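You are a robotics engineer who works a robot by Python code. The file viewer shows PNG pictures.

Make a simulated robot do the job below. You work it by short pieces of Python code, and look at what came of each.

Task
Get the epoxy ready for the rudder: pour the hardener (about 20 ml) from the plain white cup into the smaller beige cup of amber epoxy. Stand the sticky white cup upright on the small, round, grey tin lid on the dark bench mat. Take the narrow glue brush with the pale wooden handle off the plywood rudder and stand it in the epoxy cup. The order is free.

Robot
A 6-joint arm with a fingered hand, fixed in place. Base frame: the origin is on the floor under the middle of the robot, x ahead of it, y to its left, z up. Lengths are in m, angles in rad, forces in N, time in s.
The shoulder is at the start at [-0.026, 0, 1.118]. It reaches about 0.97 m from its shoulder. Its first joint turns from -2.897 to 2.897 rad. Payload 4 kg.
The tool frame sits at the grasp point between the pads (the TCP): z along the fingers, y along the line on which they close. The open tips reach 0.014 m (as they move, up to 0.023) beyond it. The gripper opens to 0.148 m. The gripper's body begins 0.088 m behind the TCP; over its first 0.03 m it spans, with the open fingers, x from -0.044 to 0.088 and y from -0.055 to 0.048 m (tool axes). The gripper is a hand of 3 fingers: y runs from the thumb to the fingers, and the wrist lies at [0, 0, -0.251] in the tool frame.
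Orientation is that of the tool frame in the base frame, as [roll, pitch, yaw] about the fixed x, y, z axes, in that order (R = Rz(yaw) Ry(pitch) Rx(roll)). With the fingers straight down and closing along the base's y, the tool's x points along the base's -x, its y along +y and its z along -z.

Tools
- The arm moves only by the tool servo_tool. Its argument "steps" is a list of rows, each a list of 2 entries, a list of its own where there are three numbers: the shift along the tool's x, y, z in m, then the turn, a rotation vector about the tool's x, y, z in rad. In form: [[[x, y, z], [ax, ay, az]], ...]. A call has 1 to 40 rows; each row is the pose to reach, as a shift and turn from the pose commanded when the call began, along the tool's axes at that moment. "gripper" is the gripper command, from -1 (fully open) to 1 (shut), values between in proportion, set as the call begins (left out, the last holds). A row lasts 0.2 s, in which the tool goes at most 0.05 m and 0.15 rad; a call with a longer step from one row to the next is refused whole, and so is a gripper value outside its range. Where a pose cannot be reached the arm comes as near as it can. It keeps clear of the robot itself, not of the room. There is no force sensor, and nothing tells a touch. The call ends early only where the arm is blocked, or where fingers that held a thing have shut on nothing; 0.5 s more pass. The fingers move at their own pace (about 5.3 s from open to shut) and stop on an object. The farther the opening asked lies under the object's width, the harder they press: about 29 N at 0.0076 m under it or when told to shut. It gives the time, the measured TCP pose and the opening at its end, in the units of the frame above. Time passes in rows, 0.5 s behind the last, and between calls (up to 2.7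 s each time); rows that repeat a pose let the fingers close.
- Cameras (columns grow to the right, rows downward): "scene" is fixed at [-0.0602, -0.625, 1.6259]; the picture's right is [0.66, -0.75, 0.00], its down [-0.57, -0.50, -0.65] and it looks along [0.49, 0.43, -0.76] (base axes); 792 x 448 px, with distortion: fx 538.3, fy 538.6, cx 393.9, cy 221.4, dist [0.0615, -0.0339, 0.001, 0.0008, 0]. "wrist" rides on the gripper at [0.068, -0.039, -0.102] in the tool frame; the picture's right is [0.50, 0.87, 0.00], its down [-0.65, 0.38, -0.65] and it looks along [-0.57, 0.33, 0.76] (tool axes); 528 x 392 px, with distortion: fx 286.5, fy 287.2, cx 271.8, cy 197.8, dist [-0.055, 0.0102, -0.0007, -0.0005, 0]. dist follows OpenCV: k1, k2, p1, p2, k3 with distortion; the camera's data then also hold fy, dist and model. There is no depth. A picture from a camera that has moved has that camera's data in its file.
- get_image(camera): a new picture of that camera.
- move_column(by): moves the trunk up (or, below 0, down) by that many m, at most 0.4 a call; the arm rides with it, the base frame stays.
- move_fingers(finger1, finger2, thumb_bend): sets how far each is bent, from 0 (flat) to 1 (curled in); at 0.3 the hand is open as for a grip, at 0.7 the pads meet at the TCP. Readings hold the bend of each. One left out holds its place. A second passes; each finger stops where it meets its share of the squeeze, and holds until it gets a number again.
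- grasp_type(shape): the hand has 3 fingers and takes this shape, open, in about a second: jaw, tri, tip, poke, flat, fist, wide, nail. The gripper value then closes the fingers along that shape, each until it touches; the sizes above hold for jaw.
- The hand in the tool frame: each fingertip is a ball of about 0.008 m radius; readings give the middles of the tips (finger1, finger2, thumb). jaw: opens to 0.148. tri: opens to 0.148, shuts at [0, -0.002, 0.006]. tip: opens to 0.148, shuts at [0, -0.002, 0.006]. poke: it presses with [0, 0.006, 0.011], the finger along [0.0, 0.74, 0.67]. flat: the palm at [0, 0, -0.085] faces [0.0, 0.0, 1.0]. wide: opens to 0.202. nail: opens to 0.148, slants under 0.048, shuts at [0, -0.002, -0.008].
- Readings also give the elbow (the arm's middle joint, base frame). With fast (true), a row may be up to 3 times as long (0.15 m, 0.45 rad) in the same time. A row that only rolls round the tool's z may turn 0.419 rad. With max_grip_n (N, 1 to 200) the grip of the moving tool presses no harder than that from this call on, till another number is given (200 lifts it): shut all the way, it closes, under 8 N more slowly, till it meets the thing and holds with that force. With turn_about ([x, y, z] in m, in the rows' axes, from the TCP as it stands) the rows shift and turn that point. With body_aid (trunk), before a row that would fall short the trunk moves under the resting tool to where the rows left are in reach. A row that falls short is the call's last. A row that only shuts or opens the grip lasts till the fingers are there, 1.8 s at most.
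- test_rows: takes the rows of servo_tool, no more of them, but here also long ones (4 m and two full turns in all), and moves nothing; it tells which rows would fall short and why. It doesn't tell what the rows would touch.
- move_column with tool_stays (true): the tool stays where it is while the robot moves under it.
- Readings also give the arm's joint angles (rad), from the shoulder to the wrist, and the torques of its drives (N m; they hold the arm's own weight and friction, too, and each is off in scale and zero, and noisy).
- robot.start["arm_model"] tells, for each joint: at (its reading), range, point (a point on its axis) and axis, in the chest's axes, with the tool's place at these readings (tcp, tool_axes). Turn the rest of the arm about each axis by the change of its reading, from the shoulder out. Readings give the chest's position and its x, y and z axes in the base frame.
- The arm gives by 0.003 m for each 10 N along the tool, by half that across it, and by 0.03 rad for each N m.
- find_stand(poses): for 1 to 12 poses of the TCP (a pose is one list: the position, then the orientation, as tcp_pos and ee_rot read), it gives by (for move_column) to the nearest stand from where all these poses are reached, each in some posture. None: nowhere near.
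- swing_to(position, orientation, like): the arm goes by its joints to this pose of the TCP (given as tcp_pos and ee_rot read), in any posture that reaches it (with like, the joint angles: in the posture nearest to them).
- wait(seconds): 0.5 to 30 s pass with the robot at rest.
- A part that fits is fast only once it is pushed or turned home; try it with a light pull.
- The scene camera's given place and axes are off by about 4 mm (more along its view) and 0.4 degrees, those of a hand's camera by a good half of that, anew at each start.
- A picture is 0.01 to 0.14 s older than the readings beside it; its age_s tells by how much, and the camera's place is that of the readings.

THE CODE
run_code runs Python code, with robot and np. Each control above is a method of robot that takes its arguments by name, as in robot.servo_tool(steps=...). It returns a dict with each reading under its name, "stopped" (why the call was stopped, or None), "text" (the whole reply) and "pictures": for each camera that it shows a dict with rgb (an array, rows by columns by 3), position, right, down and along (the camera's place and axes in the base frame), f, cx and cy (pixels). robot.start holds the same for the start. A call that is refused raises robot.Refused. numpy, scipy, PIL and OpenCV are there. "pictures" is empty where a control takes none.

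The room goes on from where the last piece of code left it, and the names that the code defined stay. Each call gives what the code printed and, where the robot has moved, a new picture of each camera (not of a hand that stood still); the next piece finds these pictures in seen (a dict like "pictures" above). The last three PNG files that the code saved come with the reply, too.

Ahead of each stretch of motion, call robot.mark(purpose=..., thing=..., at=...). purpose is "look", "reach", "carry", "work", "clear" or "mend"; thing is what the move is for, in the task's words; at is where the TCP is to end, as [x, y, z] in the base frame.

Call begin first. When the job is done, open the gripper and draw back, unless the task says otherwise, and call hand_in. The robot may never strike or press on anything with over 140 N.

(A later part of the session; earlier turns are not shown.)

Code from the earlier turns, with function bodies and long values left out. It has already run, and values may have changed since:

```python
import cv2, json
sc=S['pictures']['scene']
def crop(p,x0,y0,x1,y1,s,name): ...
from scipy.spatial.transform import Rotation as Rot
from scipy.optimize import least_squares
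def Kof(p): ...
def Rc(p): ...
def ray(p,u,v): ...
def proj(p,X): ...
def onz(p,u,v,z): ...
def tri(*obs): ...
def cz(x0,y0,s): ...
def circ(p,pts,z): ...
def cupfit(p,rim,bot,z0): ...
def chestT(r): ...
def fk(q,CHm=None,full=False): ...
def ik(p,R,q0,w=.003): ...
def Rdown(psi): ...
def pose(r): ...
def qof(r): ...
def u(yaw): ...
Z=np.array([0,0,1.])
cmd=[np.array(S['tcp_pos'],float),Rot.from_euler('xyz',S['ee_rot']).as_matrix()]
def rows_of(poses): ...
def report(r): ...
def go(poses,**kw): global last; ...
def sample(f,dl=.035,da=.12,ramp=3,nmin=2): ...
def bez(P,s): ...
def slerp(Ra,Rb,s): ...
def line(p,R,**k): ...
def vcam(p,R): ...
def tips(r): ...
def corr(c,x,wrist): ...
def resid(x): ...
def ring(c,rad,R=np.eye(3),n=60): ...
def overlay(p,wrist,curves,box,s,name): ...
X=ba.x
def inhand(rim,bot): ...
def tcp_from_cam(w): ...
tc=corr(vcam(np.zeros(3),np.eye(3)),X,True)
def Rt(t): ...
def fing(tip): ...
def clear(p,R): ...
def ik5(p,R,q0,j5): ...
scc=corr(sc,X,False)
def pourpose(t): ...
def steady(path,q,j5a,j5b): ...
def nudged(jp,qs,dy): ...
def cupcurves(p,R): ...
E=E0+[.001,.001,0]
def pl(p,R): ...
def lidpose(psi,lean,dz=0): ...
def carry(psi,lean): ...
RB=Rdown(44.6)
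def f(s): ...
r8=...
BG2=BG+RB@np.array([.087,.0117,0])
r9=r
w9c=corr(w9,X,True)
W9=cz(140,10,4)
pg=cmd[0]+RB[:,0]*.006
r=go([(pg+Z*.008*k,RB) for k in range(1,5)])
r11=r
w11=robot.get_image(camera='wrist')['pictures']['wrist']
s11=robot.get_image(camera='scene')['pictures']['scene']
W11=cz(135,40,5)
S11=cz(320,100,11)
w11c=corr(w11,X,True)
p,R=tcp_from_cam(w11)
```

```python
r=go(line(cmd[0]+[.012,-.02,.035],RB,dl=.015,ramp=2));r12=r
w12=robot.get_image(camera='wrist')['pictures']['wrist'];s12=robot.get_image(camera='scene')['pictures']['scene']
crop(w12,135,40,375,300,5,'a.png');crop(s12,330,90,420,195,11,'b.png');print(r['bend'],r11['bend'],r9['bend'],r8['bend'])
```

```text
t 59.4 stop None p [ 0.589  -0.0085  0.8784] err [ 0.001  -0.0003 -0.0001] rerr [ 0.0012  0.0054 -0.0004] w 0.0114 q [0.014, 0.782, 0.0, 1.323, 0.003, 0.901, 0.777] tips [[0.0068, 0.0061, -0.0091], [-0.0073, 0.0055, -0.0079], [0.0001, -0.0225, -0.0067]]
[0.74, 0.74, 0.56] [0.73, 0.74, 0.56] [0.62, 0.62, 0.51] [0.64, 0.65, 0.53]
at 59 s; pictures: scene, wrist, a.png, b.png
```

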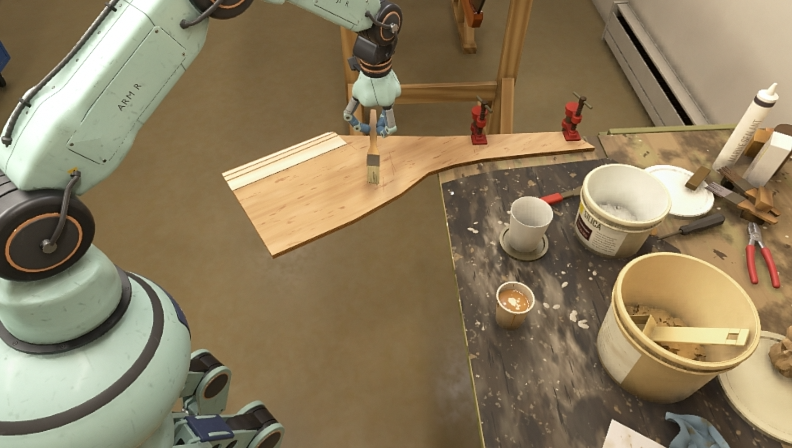

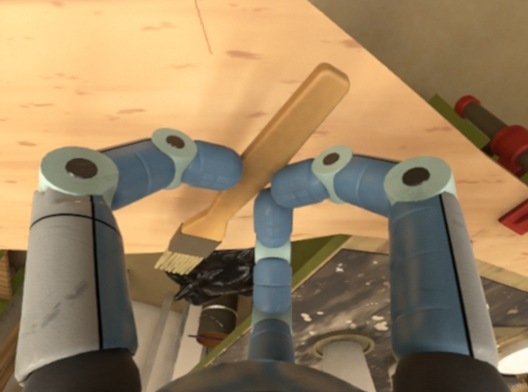

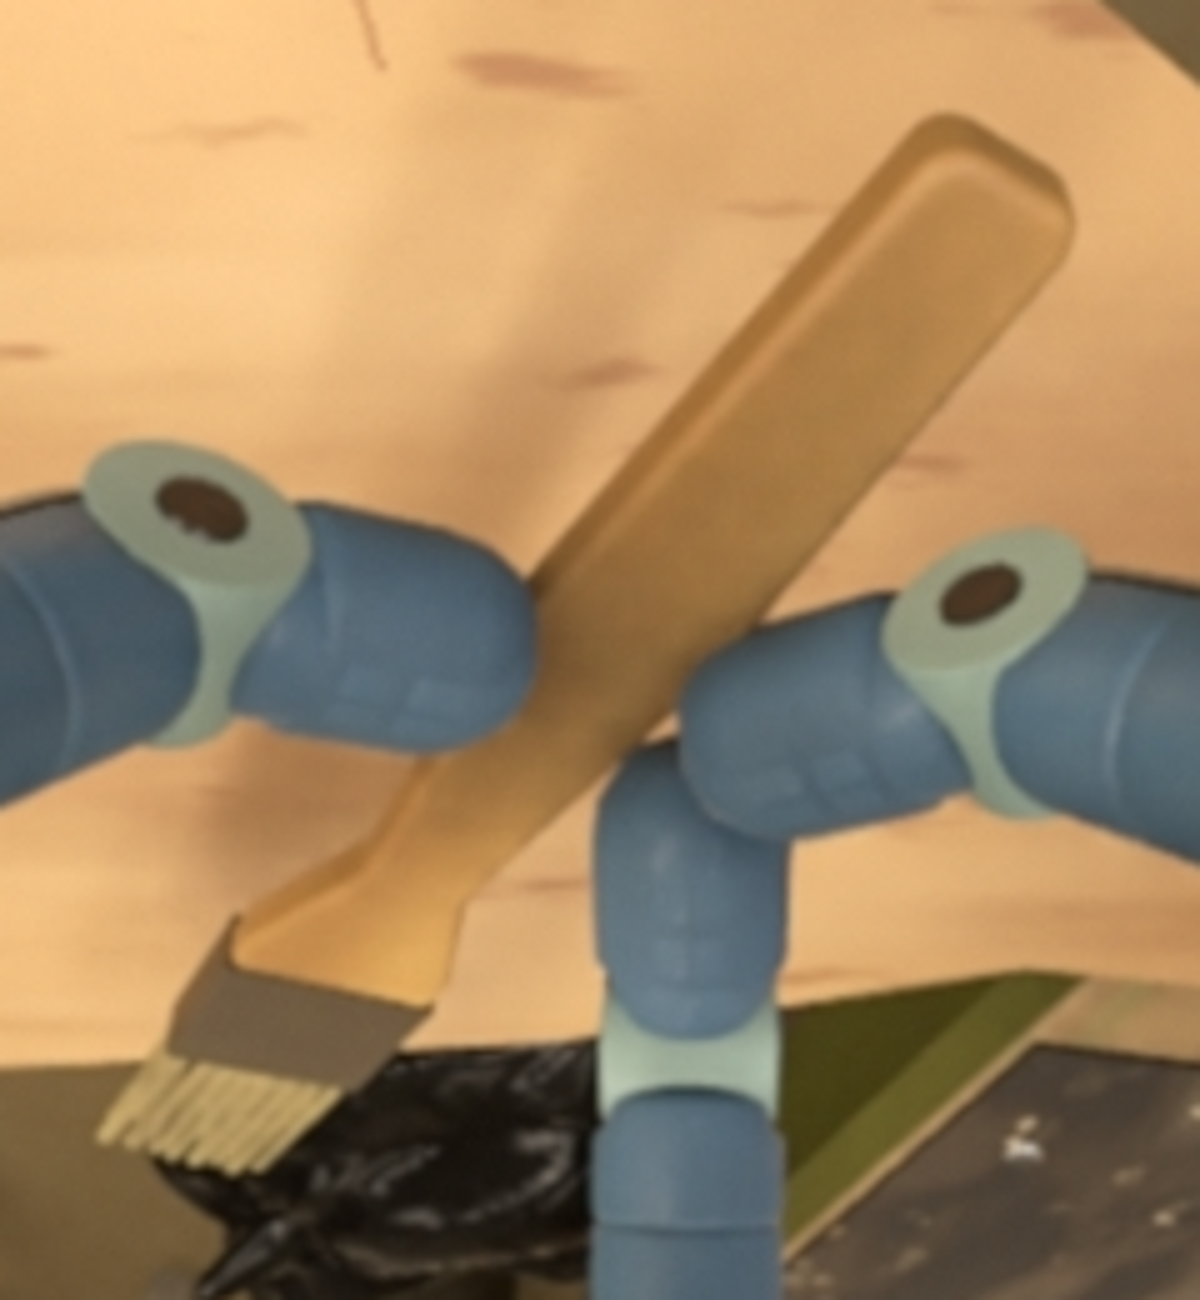

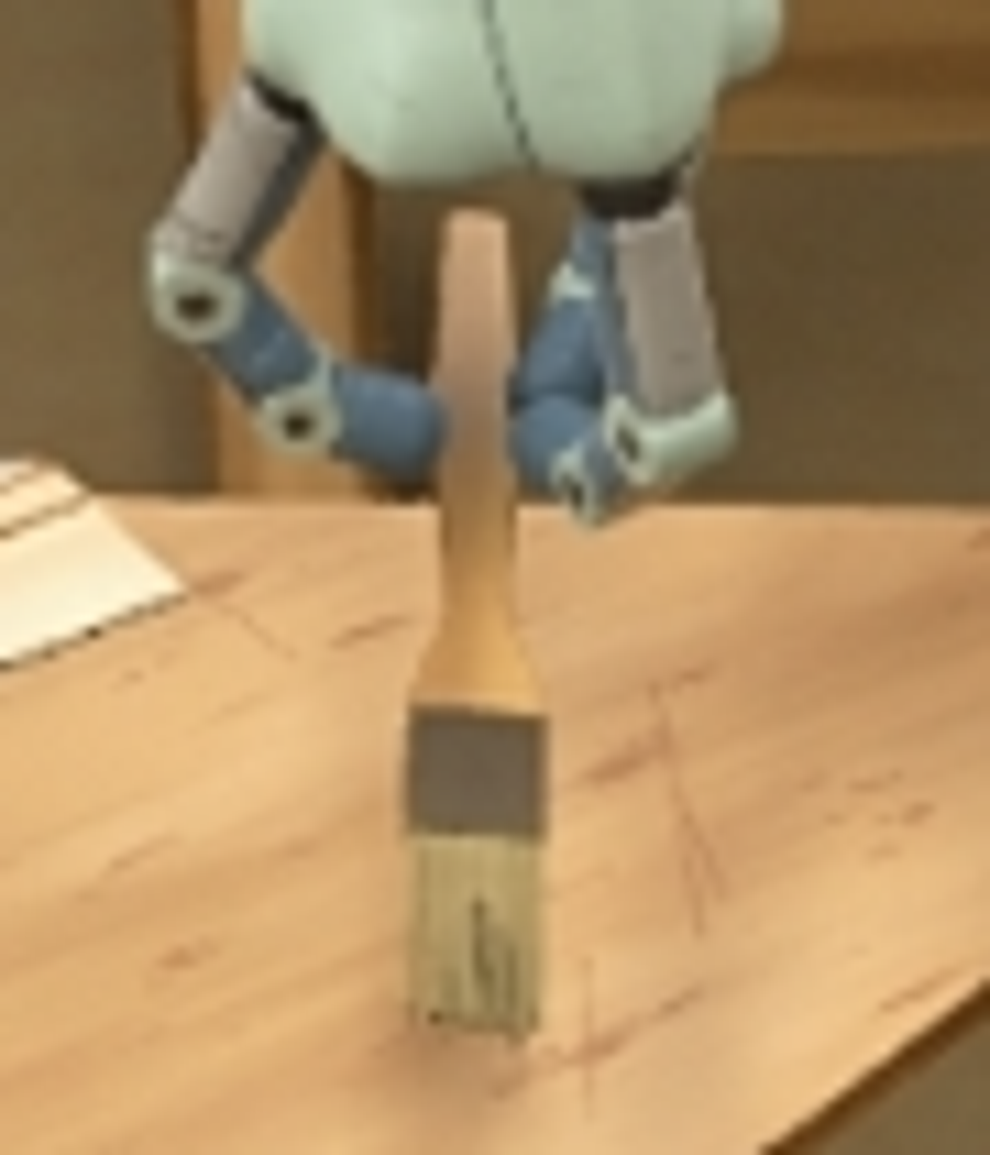

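```python
S12=cz(330,90,11)
BM=dict(f0l=[-.066,-.0126,-.0035],f0r=[-.066,.0126,-.0035],f1l=[-.094,-.0126,-.0035],f1r=[-.094,.0126,-.0035],end=[-.137,0,0],tip=[.054,0,-.002])
def brushfit(wo,so,w):
    p,R=tcp_from_cam(w)
    def f(x):
        Rb=Rot.from_rotvec(x[3:6]).as_matrix()
        e=[proj(tc,x[:3]+Rb@BM[n])[0]-q for n,q in wo.items()]
        e+=[proj(scc,p+R@(x[:3]+Rb@BM[n]))[0]+x[6:8]-q for n,q in so.items()]
        return np.r_[np.concatenate(e),x[6:8]*.5]
    r=least_squares(f,[0,-.008,-.002,0,.2,0,0,0],x_scale=[.01]*3+[.1]*3+[1,1]);print(r.x,np.abs(r.fun).max());return r.x[:3],Rot.from_rotvec(r.x[3:6]).as_matrix()
brushfit({n:W11(*q) for n,q in dict(f0l=(228,982),f0r=(435,1009),f1l=(166,1078),f1r=(358,1095),end=(180,1180),tip=(1003,160)).items()},{n:S11(*q) for n,q in dict(f0l=(408,716),f0r=(538,727),f1l=(405,835),f1r=(536,847),end=(468,1045),tip=(470,240)).items()},w11)
bo,bR=brushfit({n:W11(*q) for n,q in dict(f0l=(230,960),f0r=(433,1010),f1l=(168,1050),f1r=(356,1092),end=(180,1160),tip=(1013,182)).items()},{n:S12(*q) for n,q in dict(f0l=(412,707),f0r=(548,716),f1l=(410,833),f1r=(546,840),end=(476,1030),tip=(474,210)).items()},w12)
print(bo+bR@BM['end'],bR)
```

```text
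[ 0.0018 -0.0098  0.0014  0.2476  0.1685  0.0044  1.0872 -0.5363] 1.3287687738238674
[ 0.0014 -0.0091  0.0017  0.1289  0.1901  0.0237 -0.1945 -0.6572] 1.2498634457570006
[-0.1331 -0.014   0.0273] [[ 0.9817 -0.0113  0.1899]
 [ 0.0357  0.9915 -0.1255]
 [-0.1868  0.13    0.9738]]
at 59 s; pictures: none, as the robot has not moved
```

```python
r=robot.wait(seconds=2);report(r)
w13=robot.get_image(camera='wrist')['pictures']['wrist']
def shift(wa,wb,box):
    x0,y0,x1,y1=box
    a=cv2.cvtColor(np.asarray(wa['rgb']).astype(np.uint8),cv2.COLOR_RGB2GRAY).astype(np.float32)[y0:y1,x0:x1];b=cv2.cvtColor(np.asarray(wb['rgb']).astype(np.uint8),cv2.COLOR_RGB2GRAY).astype(np.float32)[y0:y1,x0:x1]
    return cv2.findTransformECC(a,b,np.eye(2,3,dtype=np.float32),cv2.MOTION_TRANSLATION)[1][:,2]
print(shift(w12,w13,(300,55,360,110)),shift(w12,w13,(165,205,232,255)))
p,R=tcp_from_cam(w13)
cv=[]
for t in r['fingertips']:
    d=np.array(t)-tc['position'];Rr=Rot.align_vectors([d],[Z])[0].as_matrix();cv.append(ring(t,.008,Rr,30)@R.T+p)
overlay(w13,True,cv,(135,40,375,300),5,'a.png')
```

```text
t 61.4 stop None p [ 0.5878 -0.0075  0.8777] err [-0.0002  0.0007 -0.0008] rerr [ 0.0012  0.0054 -0.0004] w 0.0114 q [0.014, 0.78, 0.0, 1.326, 0.003, 0.899, 0.777] tips [[0.0068, 0.0061, -0.0091], [-0.0073, 0.0055, -0.0079], [0.0001, -0.0225, -0.0067]]
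[-0.0119 -0.0104] [ 0.0955 -0.2694]
at 61 s; pictures: scene, wrist, a.png
```

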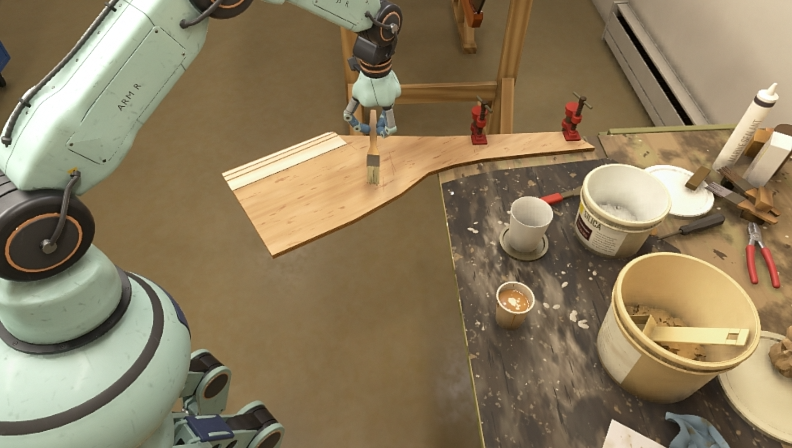

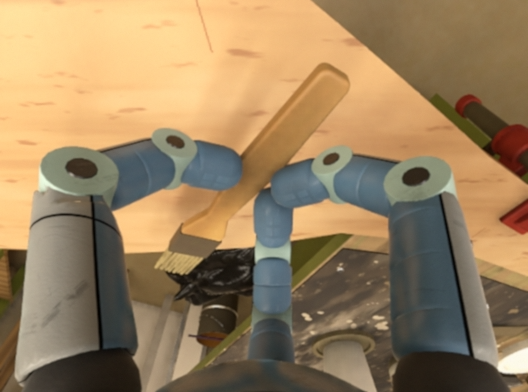

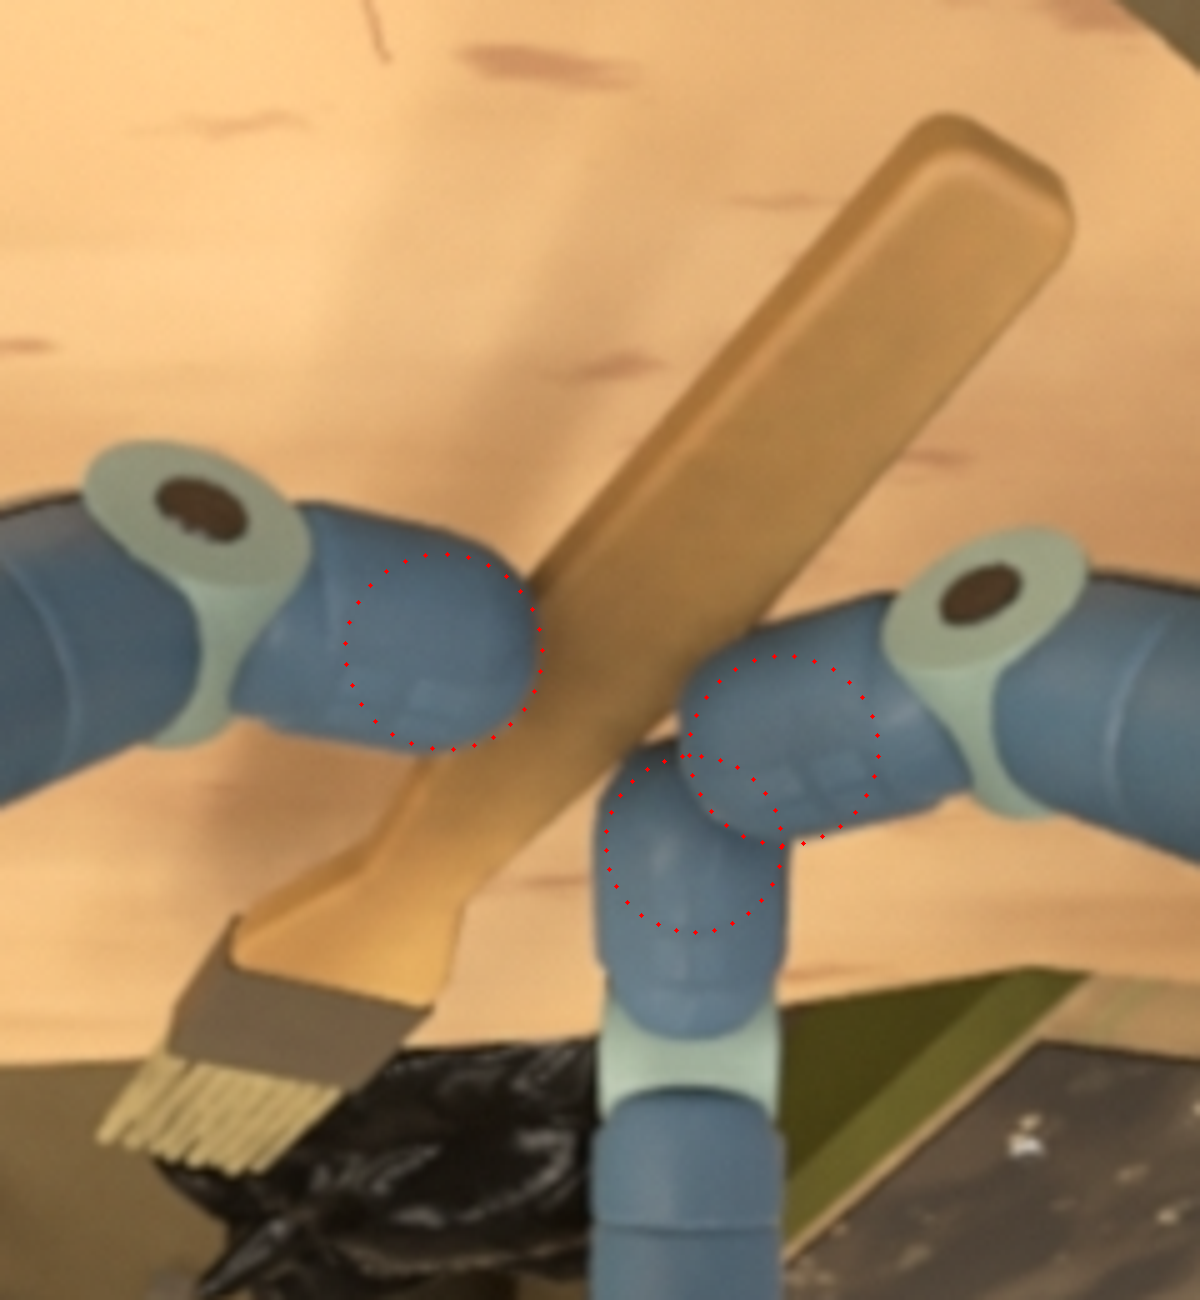

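```python
r13=r
endT=bo+bR@BM['end'];comT=bo+bR@[-.055,0,0]
OUT=-47.
def Rtool(lam): return Rot.from_rotvec(np.cross(Z,u(OUT+180))*np.radians(79-lam)).as_matrix()@Rdown(OUT+2)
def bpose(lam,off,z):
    R=Rtool(lam);return np.array([E[0],E[1],z])+u(OUT)*off-R@endT,R
ph,Rh=bpose(10,0.,.892);print(Rh@bR[:,0],Rh@bR[:,1])
a,Ra=cmd[0].copy(),cmd[1].copy();ca=a+Ra@comT;ch=ph+Rh@comT
def f(s):
    k=np.clip(s/.9,0,1);k=.5*k+.5*k*k*(3-2*k)
    c=bez([ca,[.63,-.10,.93],[.63,-.22,1.0],[.47,-.38,1.0],ch],s)
    az=np.degrees(np.arctan2(c[1],c[0]+.026));az=az+(OUT-np.degrees(np.arctan2(ch[1],ch[0]+.026)))*s
    R=Rot.from_rotvec(np.cross(Z,u(az+180))*np.radians(69*k)).as_matrix()@Rdown(44.6+(OUT+2-44.6)*(.5*k+.5*s))
    return c-R@comT,R
path=sample(f,dl=.027,da=.1,ramp=5)
qe=ik(ph,Rh,np.array([.75,.5,1.9,.1,-.5,1.65]))[0];print(qe)
jp,qs=steady(path,qof(r13),.003,qe[3])
for (p,R),q in zip(jp,qs):print(p,p+R@comT,p+R@endT,q.round(2))
print(Rot.from_matrix(jp[-1][1]@Rh.T).magnitude())
for dy in np.arange(-.02,.021,.005):
    print(round(dy,3),robot.test_rows(steps=rows_of(nudged(jp,qs,dy)))['text'][:40].split('\n')[0])
for lam,off,z in ((10,0,.892),(14,-.003,.85),(19,-.007,.807)):print(ik(*bpose(lam,off,z),qe))
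```

```text
[ 0.1201 -0.1309  0.9841] [-0.6365 -0.7709 -0.0248]
[ 0.777   0.502   2.0625  0.0154 -0.7241  1.6328]
[ 0.5916 -0.0111  0.8812] [ 0.5461 -0.0396  0.8689] [ 0.4862 -0.0934  0.8532] [0.02 0.78 1.31 0.   0.9  0.78]
[ 0.5984 -0.0174  0.8868] [ 0.5525 -0.0447  0.8739] [ 0.4915 -0.097   0.8573] [0.03 0.78 1.3  0.   0.9  0.8 ]
[ 0.6079 -0.0273  0.8954] [ 0.5612 -0.0529  0.8813] [ 0.4987 -0.1028  0.8633] [0.04 0.78 1.27 0.   0.9  0.82]
[ 0.6189 -0.0417  0.9071] [ 0.5715 -0.0647  0.8913] [ 0.507  -0.1111  0.8709] [0.06 0.77 1.26 0.   0.89 0.86]
[ 0.6298 -0.0613  0.9219] [ 0.5818 -0.0809  0.9035] [ 0.5153 -0.1225  0.8797] [0.09 0.75 1.26 0.01 0.86 0.9 ]
[ 0.6373 -0.0824  0.9366] [ 0.5892 -0.0982  0.9152] [ 0.5213 -0.1347  0.8873] [0.12 0.72 1.29 0.01 0.8  0.95]
[ 0.6413 -0.1036  0.9503] [ 0.5935 -0.1159  0.9259] [ 0.525  -0.1472  0.8935] [0.15 0.68 1.33 0.01 0.73 1.  ]
[ 0.6421 -0.125   0.9631] [ 0.5953 -0.1337  0.9355] [ 0.527  -0.16    0.8986] [0.18 0.64 1.38 0.01 0.66 1.05]
[ 0.6403 -0.1465  0.9749] [ 0.595  -0.1519  0.9442] [ 0.5275 -0.1732  0.9027] [0.21 0.6  1.44 0.01 0.57 1.1 ]
[ 0.6359 -0.1682  0.9859] [ 0.5926 -0.1704  0.9521] [ 0.5268 -0.187   0.906 ] [0.25 0.56 1.5  0.01 0.48 1.14]
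[ 0.6293 -0.1901  0.996 ] [ 0.5884 -0.1894  0.9592] [ 0.5251 -0.2014  0.9085] [0.28 0.52 1.57 0.01 0.39 1.19]
[ 0.6206 -0.2122  1.0052] [ 0.5826 -0.2088  0.9656] [ 0.5224 -0.2166  0.9105] [0.31 0.49 1.64 0.01 0.29 1.23]
[ 0.6098 -0.2346  1.0135] [ 0.5751 -0.2288  0.9712] [ 0.5187 -0.2326  0.9118] [0.35 0.45 1.71 0.01 0.18 1.27]
[ 0.5972 -0.2572  1.0208] [ 0.5662 -0.2493  0.9761] [ 0.5141 -0.2497  0.9127] [0.39 0.43 1.77 0.01 0.08 1.32]
[ 0.5832 -0.2794  1.027 ] [ 0.5561 -0.2698  0.9801] [ 0.5088 -0.2674  0.9131] [ 0.43  0.4   1.84  0.01 -0.03  1.36]
[ 0.5682 -0.3013  1.0319] [ 0.545  -0.2904  0.9832] [ 0.5027 -0.2856  0.9131] [ 0.46  0.39  1.9   0.01 -0.14  1.4 ]
[ 0.5523 -0.3227  1.0357] [ 0.5332 -0.3111  0.9855] [ 0.496  -0.3044  0.9127] [ 0.5   0.38  1.95  0.01 -0.24  1.44]
[ 0.5359 -0.344   1.0384] [ 0.5207 -0.3318  0.9869] [ 0.4886 -0.3239  0.9119] [ 0.54  0.38  2.    0.01 -0.34  1.47]
[ 0.5191 -0.365   1.0399] [ 0.5077 -0.3526  0.9875] [ 0.4808 -0.3439  0.9106] [ 0.58  0.38  2.04  0.01 -0.44  1.51]
[ 0.5021 -0.386   1.0403] [ 0.4944 -0.3737  0.9872] [ 0.4724 -0.3645  0.9087] [ 0.62  0.4   2.07  0.01 -0.53  1.54]
[ 0.4853 -0.407   1.0394] [ 0.4811 -0.395   0.9858] [ 0.4637 -0.3858  0.9062] [ 0.66  0.42  2.09  0.01 -0.62  1.57]
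[ 0.4691 -0.4285  1.037 ] [ 0.468  -0.4169  0.9833] [ 0.4551 -0.4076  0.9028] [ 0.7   0.44  2.11  0.01 -0.7   1.6 ]
[ 0.4578 -0.4465  1.0339] [ 0.4582 -0.435   0.9801] [ 0.4471 -0.4256  0.8994] [ 0.73  0.46  2.1   0.01 -0.73  1.61]
[ 0.4508 -0.4608  1.0306] [ 0.4516 -0.4491  0.9768] [ 0.441  -0.4391  0.8962] [ 0.76  0.48  2.08  0.01 -0.73  1.62]
[ 0.4468 -0.4704  1.0279] [ 0.448  -0.4586  0.9742] [ 0.4379 -0.4481  0.8935] [ 0.77  0.49  2.07  0.01 -0.73  1.63]
[ 0.4451 -0.4753  1.0264] [ 0.4465 -0.4633  0.9727] [ 0.4367 -0.4526  0.892 ] [ 0.78  0.5   2.06  0.02 -0.72  1.63]
2.1693897056725083e-06
-0.02 would fall short: row 15, 16, 17, 18, 19
-0.015 would fall short: row 15, 16, 17, 18, 19
-0.01 every row is in reach
-0.005 every row is in reach
0.0 every row is in reach
0.005 every row is in reach
0.01 would fall short: row 15, 16, 17, 18, 19
0.015 would fall short: row 15, 16, 17, 18, 19
0.02 would fall short: row 15, 16, 17, 18, 19
(array([ 0.777 ,  0.502 ,  2.0625,  0.0153, -0.7241,  1.6328]), np.float64(2.7353517789776266e-10))
(array([ 0.7724,  0.5856,  2.013 ,  0.0109, -0.6888,  1.6379]), np.float64(1.2494333625920152e-06))
(array([ 0.7688,  0.6723,  1.9414,  0.001 , -0.6172,  1.6472]), np.float64(3.2600226565293644e-06))
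at 61 s; pictures: scene, wrist
```

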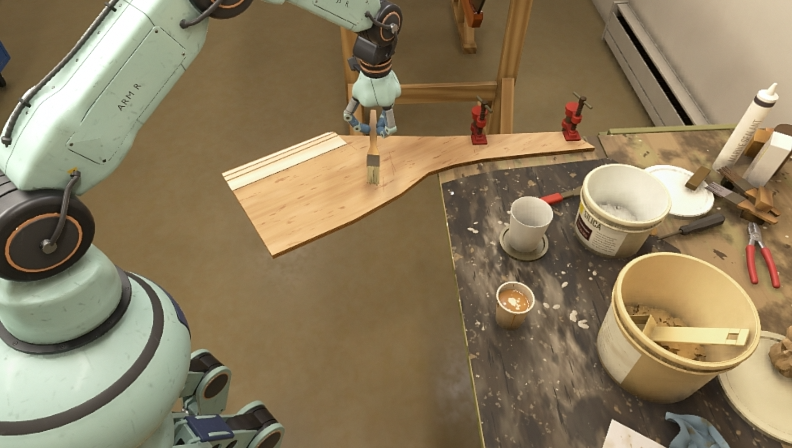

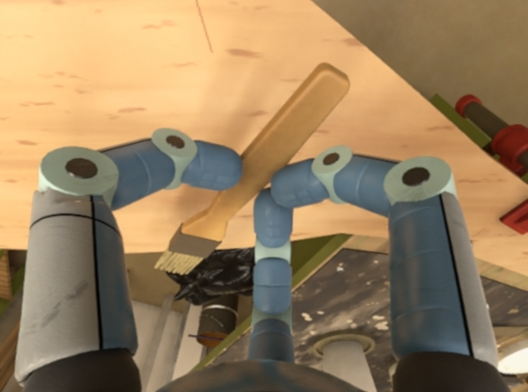

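```python
robot.mark(purpose='carry',thing='narrow glue brush into the epoxy cup',at=bpose(19,-.007,.807)[0].tolist())
r=go(nudged(jp,qs,-.0025));r14=r
w14=robot.get_image(camera='wrist')['pictures']['wrist'];s14=robot.get_image(camera='scene')['pictures']['scene']
def brushcurves(p,R):
    o=np.array([[.054,-.006,0],[.004,-.009,0],[-.042,-.006,0],[-.064,-.0126,0],[-.137,-.0126,0]]);o=np.vstack([o,o[::-1]*[1,-1,1],o[:1]])
    P=np.vstack([np.linspace(a,b,7) for a,b in zip(o,o[1:])]);return [(P@bR.T+bo)@R.T+p]
cv=brushcurves(*tcp_from_cam(w14))+[ring(E,X[21])]
overlay(w14,True,cv,(100,40,375,340),4,'a.png');overlay(s14,False,cv,(470,190,590,340),7,'b.png')
```

```text
t 66.9 stop None p [ 0.443  -0.4744  1.0263] err [-0.0021  0.0009 -0.0001] rerr [-0.0005 -0.     -0.0014] w 0.0114 q [0.777, 0.499, 0.0, 2.068, 0.019, -0.728, 1.63] tips [[0.0068, 0.0061, -0.0091], [-0.0073, 0.0055, -0.0079], [0.0001, -0.0225, -0.0067]]
at 67 s; pictures: scene, wrist, a.png, b.png
```

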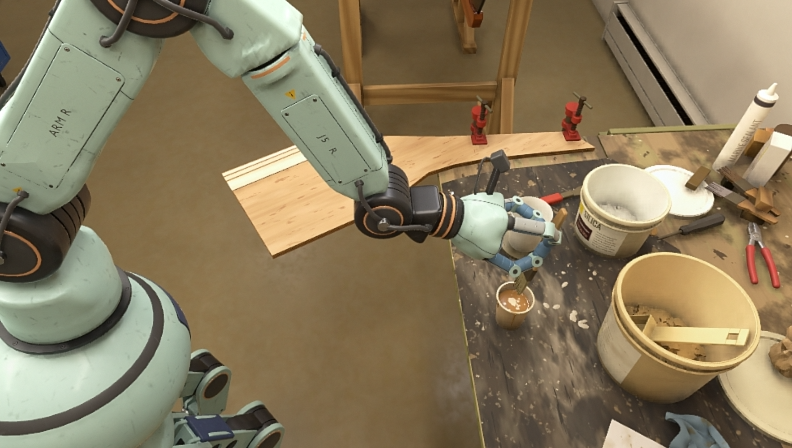

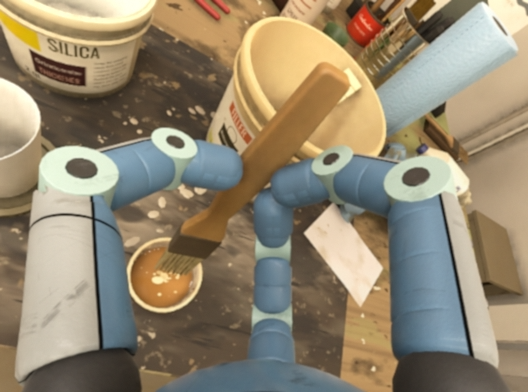

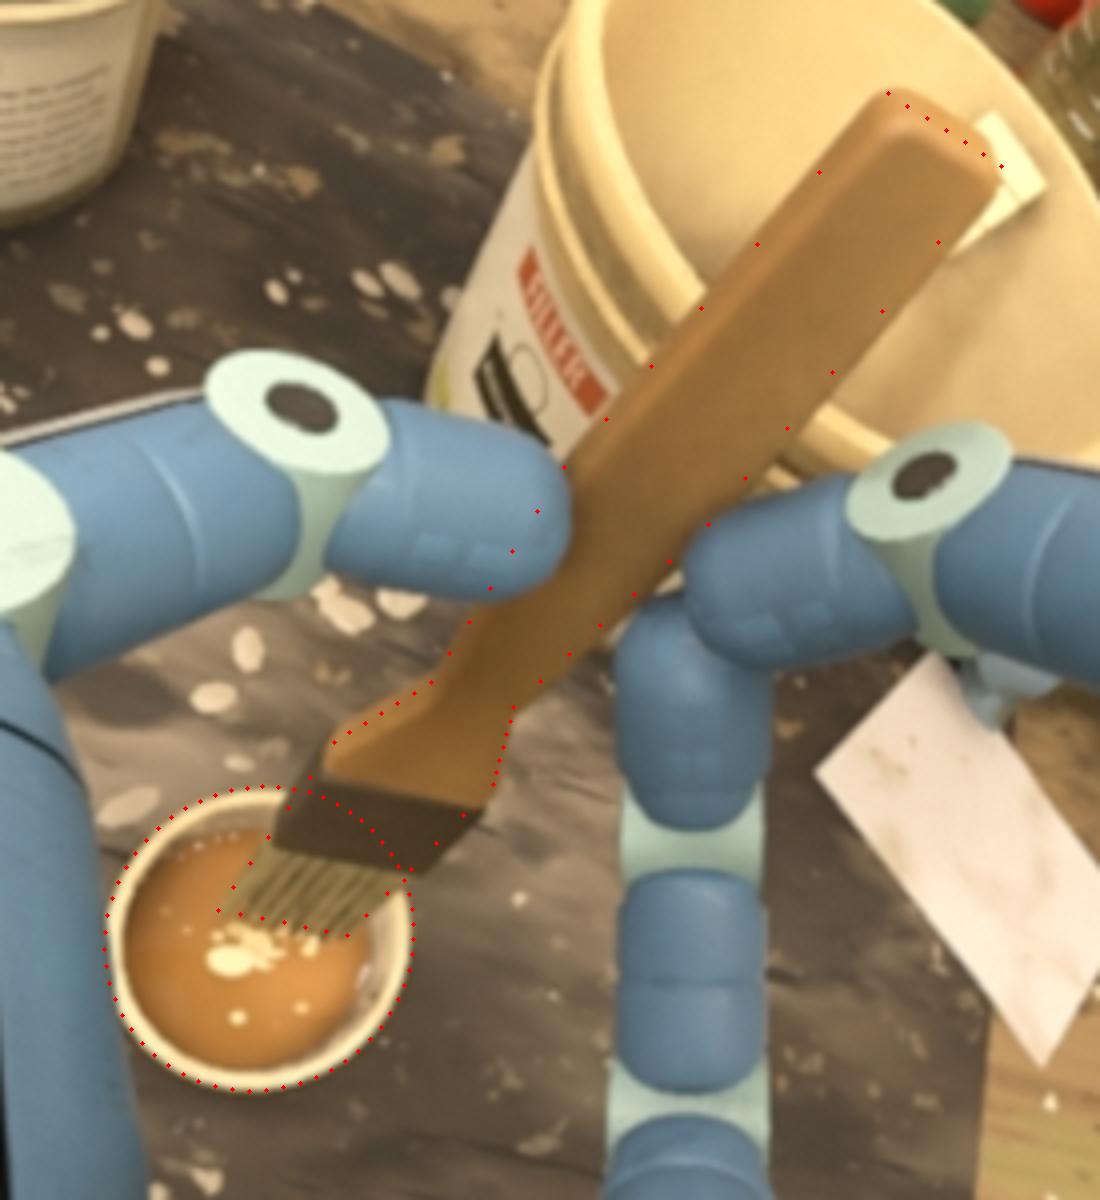

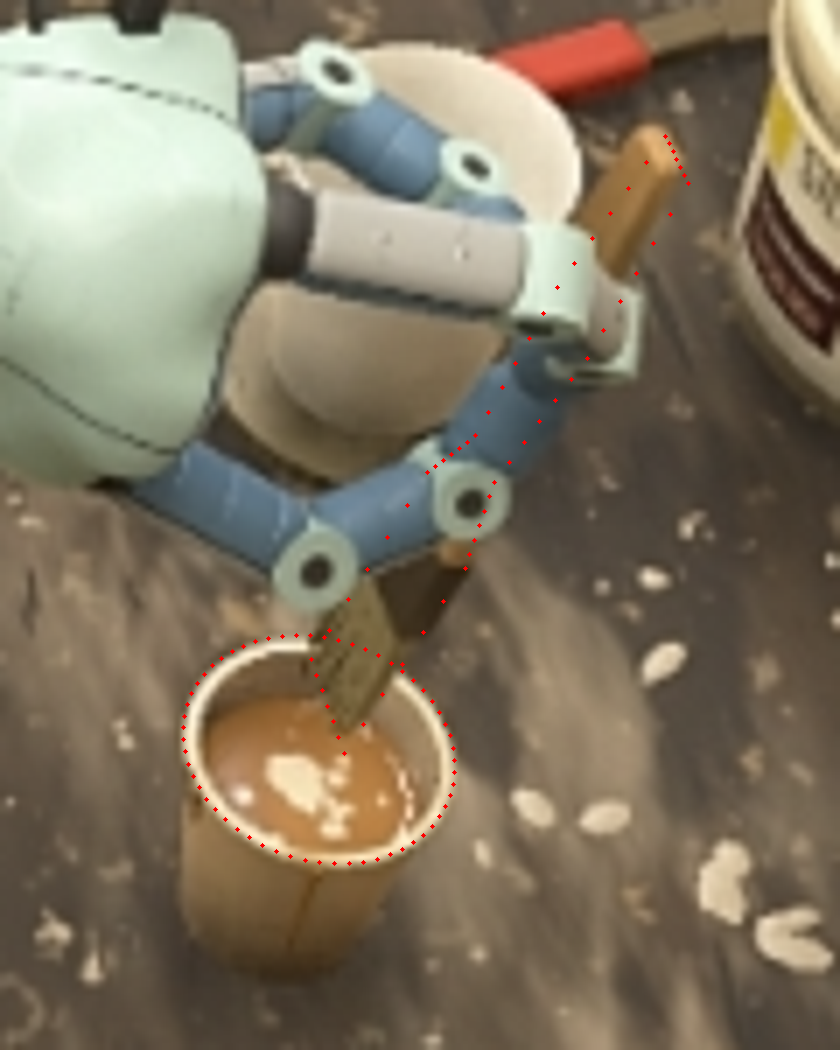

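```python
path=sample(lambda s:bpose(10+11*s,-.006*s,.892+(.8055-.892)*s),dl=.012,ramp=3)
print(len(path),np.array(clear(*path[-1])))
r=go(path);r15=r
w15=robot.get_image(camera='wrist')['pictures']['wrist'];s15=robot.get_image(camera='scene')['pictures']['scene']
cv=brushcurves(*tcp_from_cam(w15))+[ring(E,X[21])]
overlay(w15,True,cv,(100,40,375,340),4,'a.png');overlay(s15,False,cv,(470,210,600,345),7,'b.png')
```

```text
10 [0.024 0.023 0.068 0.023 0.05  0.14 ]
t 69.3 stop None p [ 0.459  -0.4903  0.9335] err [ 0.0008 -0.001   0.0003] rerr [ 0.0021 -0.0002 -0.0018] w 0.0114 q [0.771, 0.675, 0.0, 1.909, -0.009, -0.553, 1.656] tips [[0.0068, 0.0061, -0.0091], [-0.0059, 0.0057, -0.0078], [0.0001, -0.0225, -0.0067]]
at 70 s; pictures: scene, wrist, a.png, b.png
```

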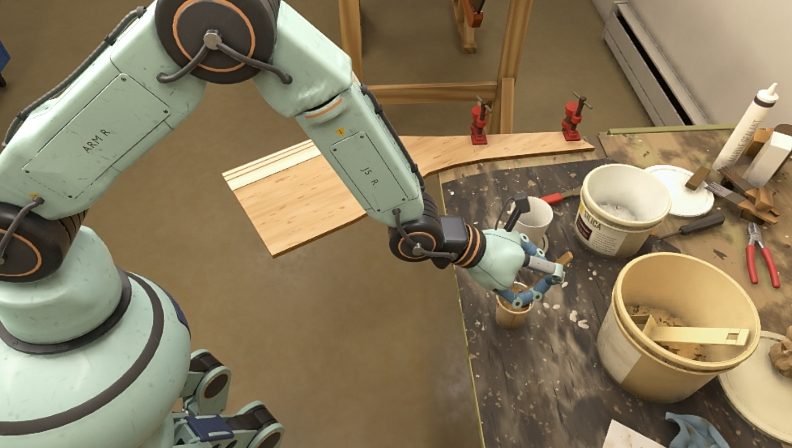

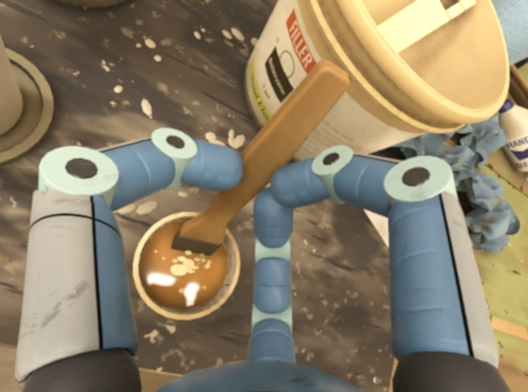

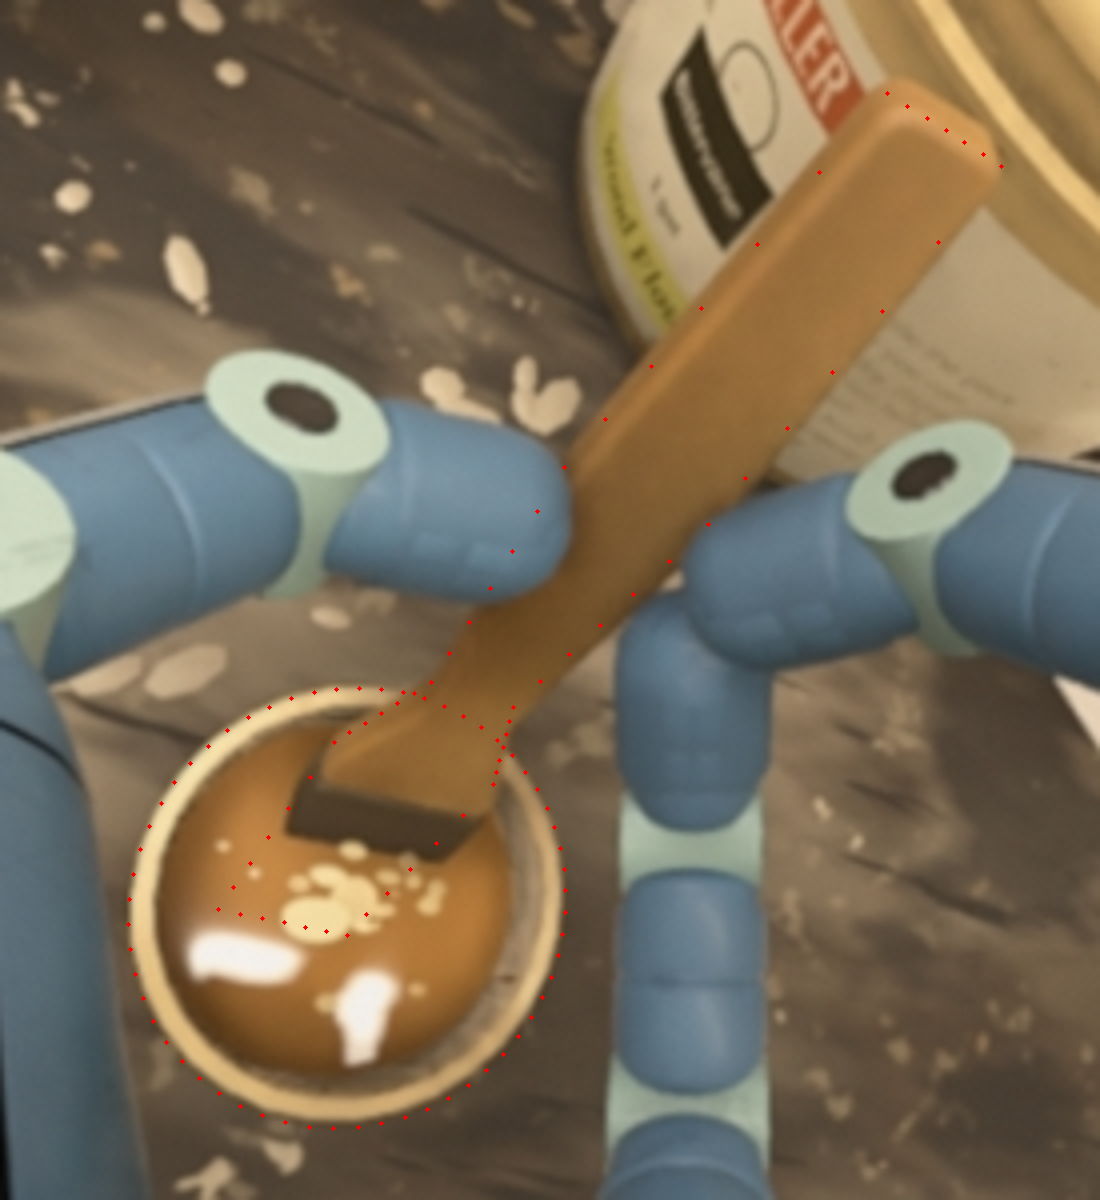

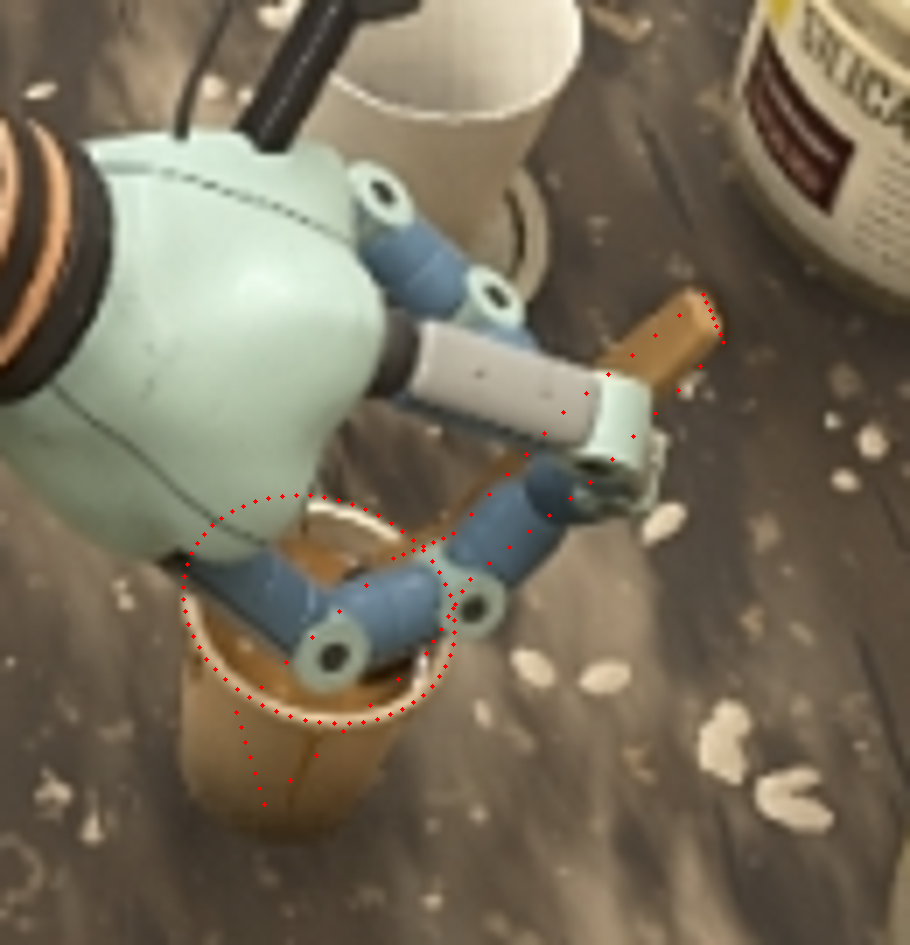

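```python
a,Ra=cmd[0].copy(),cmd[1].copy();pe=a-Ra[:,2]*.085+Z*.05
robot.mark(purpose='clear',thing='narrow glue brush in the epoxy cup',at=pe.tolist())
r=go([(a,Ra)]*5,gripper=.45)
if r['width']>.03:
    path=sample(lambda s:(bez([a,a-Ra[:,2]*.05,pe],s),Ra),dl=.022,ramp=3)
    t=robot.test_rows(steps=rows_of(path))['text'];print(t)
    if t.startswith('every'): r=go(path,gripper=-.3)
```

```text
t 71.2 stop None p [ 0.4591 -0.4902  0.9336] err [ 0.0009 -0.0009  0.0004] rerr [ 0.0021 -0.0002 -0.0018] w 0.0402 q [0.771, 0.675, 0.0, 1.909, -0.009, -0.553, 1.658] tips [[0.025, 0.0138, -0.0078], [-0.024, 0.0145, -0.0085], [-0.0002, -0.0292, -0.0076]]
every row is in reach
fingertips at the last pose, as now bent (base frame): [[0.403, -0.451, 1.054], [0.384, -0.433, 1.012], [0.425, -0.412, 1.031]]
t 74.2 stop None p [ 0.4089 -0.4377  1.0293] err [-0.0001 -0.0011  0.0011] rerr [ 0.0021 -0.0002 -0.0018] w 0.0966 q [0.785, 0.347, 0.0, 2.162, -0.037, -0.48, 1.676] tips [[0.0491, 0.0276, 0.0062], [-0.0483, 0.0273, 0.0059], [0.0001, -0.0557, 0.0057]]
at 75 s; pictures: scene, wrist
```

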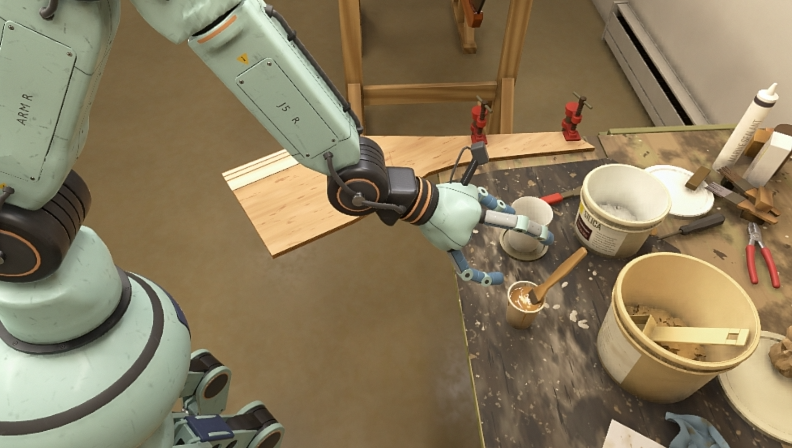

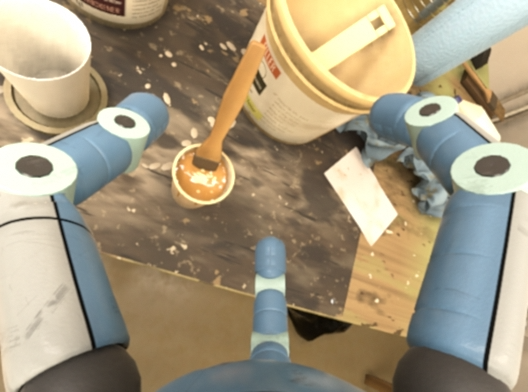

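```python
wa=seen['wrist'];sa=seen['scene']
r=robot.wait(seconds=2)
w16=robot.get_image(camera='wrist')['pictures']['wrist'];s16=robot.get_image(camera='scene')['pictures']['scene']
print(shift(wa,w16,(165,135,240,215)),shift(wa,w16,(225,35,275,100)),shift(sa,s16,(500,275,550,335)),shift(sa,s16,(555,240,595,280)))
crop(w16,130,20,310,260,5,'a.png');crop(s16,470,190,610,420,5,'b.png');crop(sc,470,190,610,420,5,'c.png')
```

```text
[ -4.1098 -10.1246] [-1.4702 -3.0139] [-0.2308 -0.6957] [3.9812 3.7815]
at 82 s; pictures: scene, wrist, a.png, b.png, c.png
```

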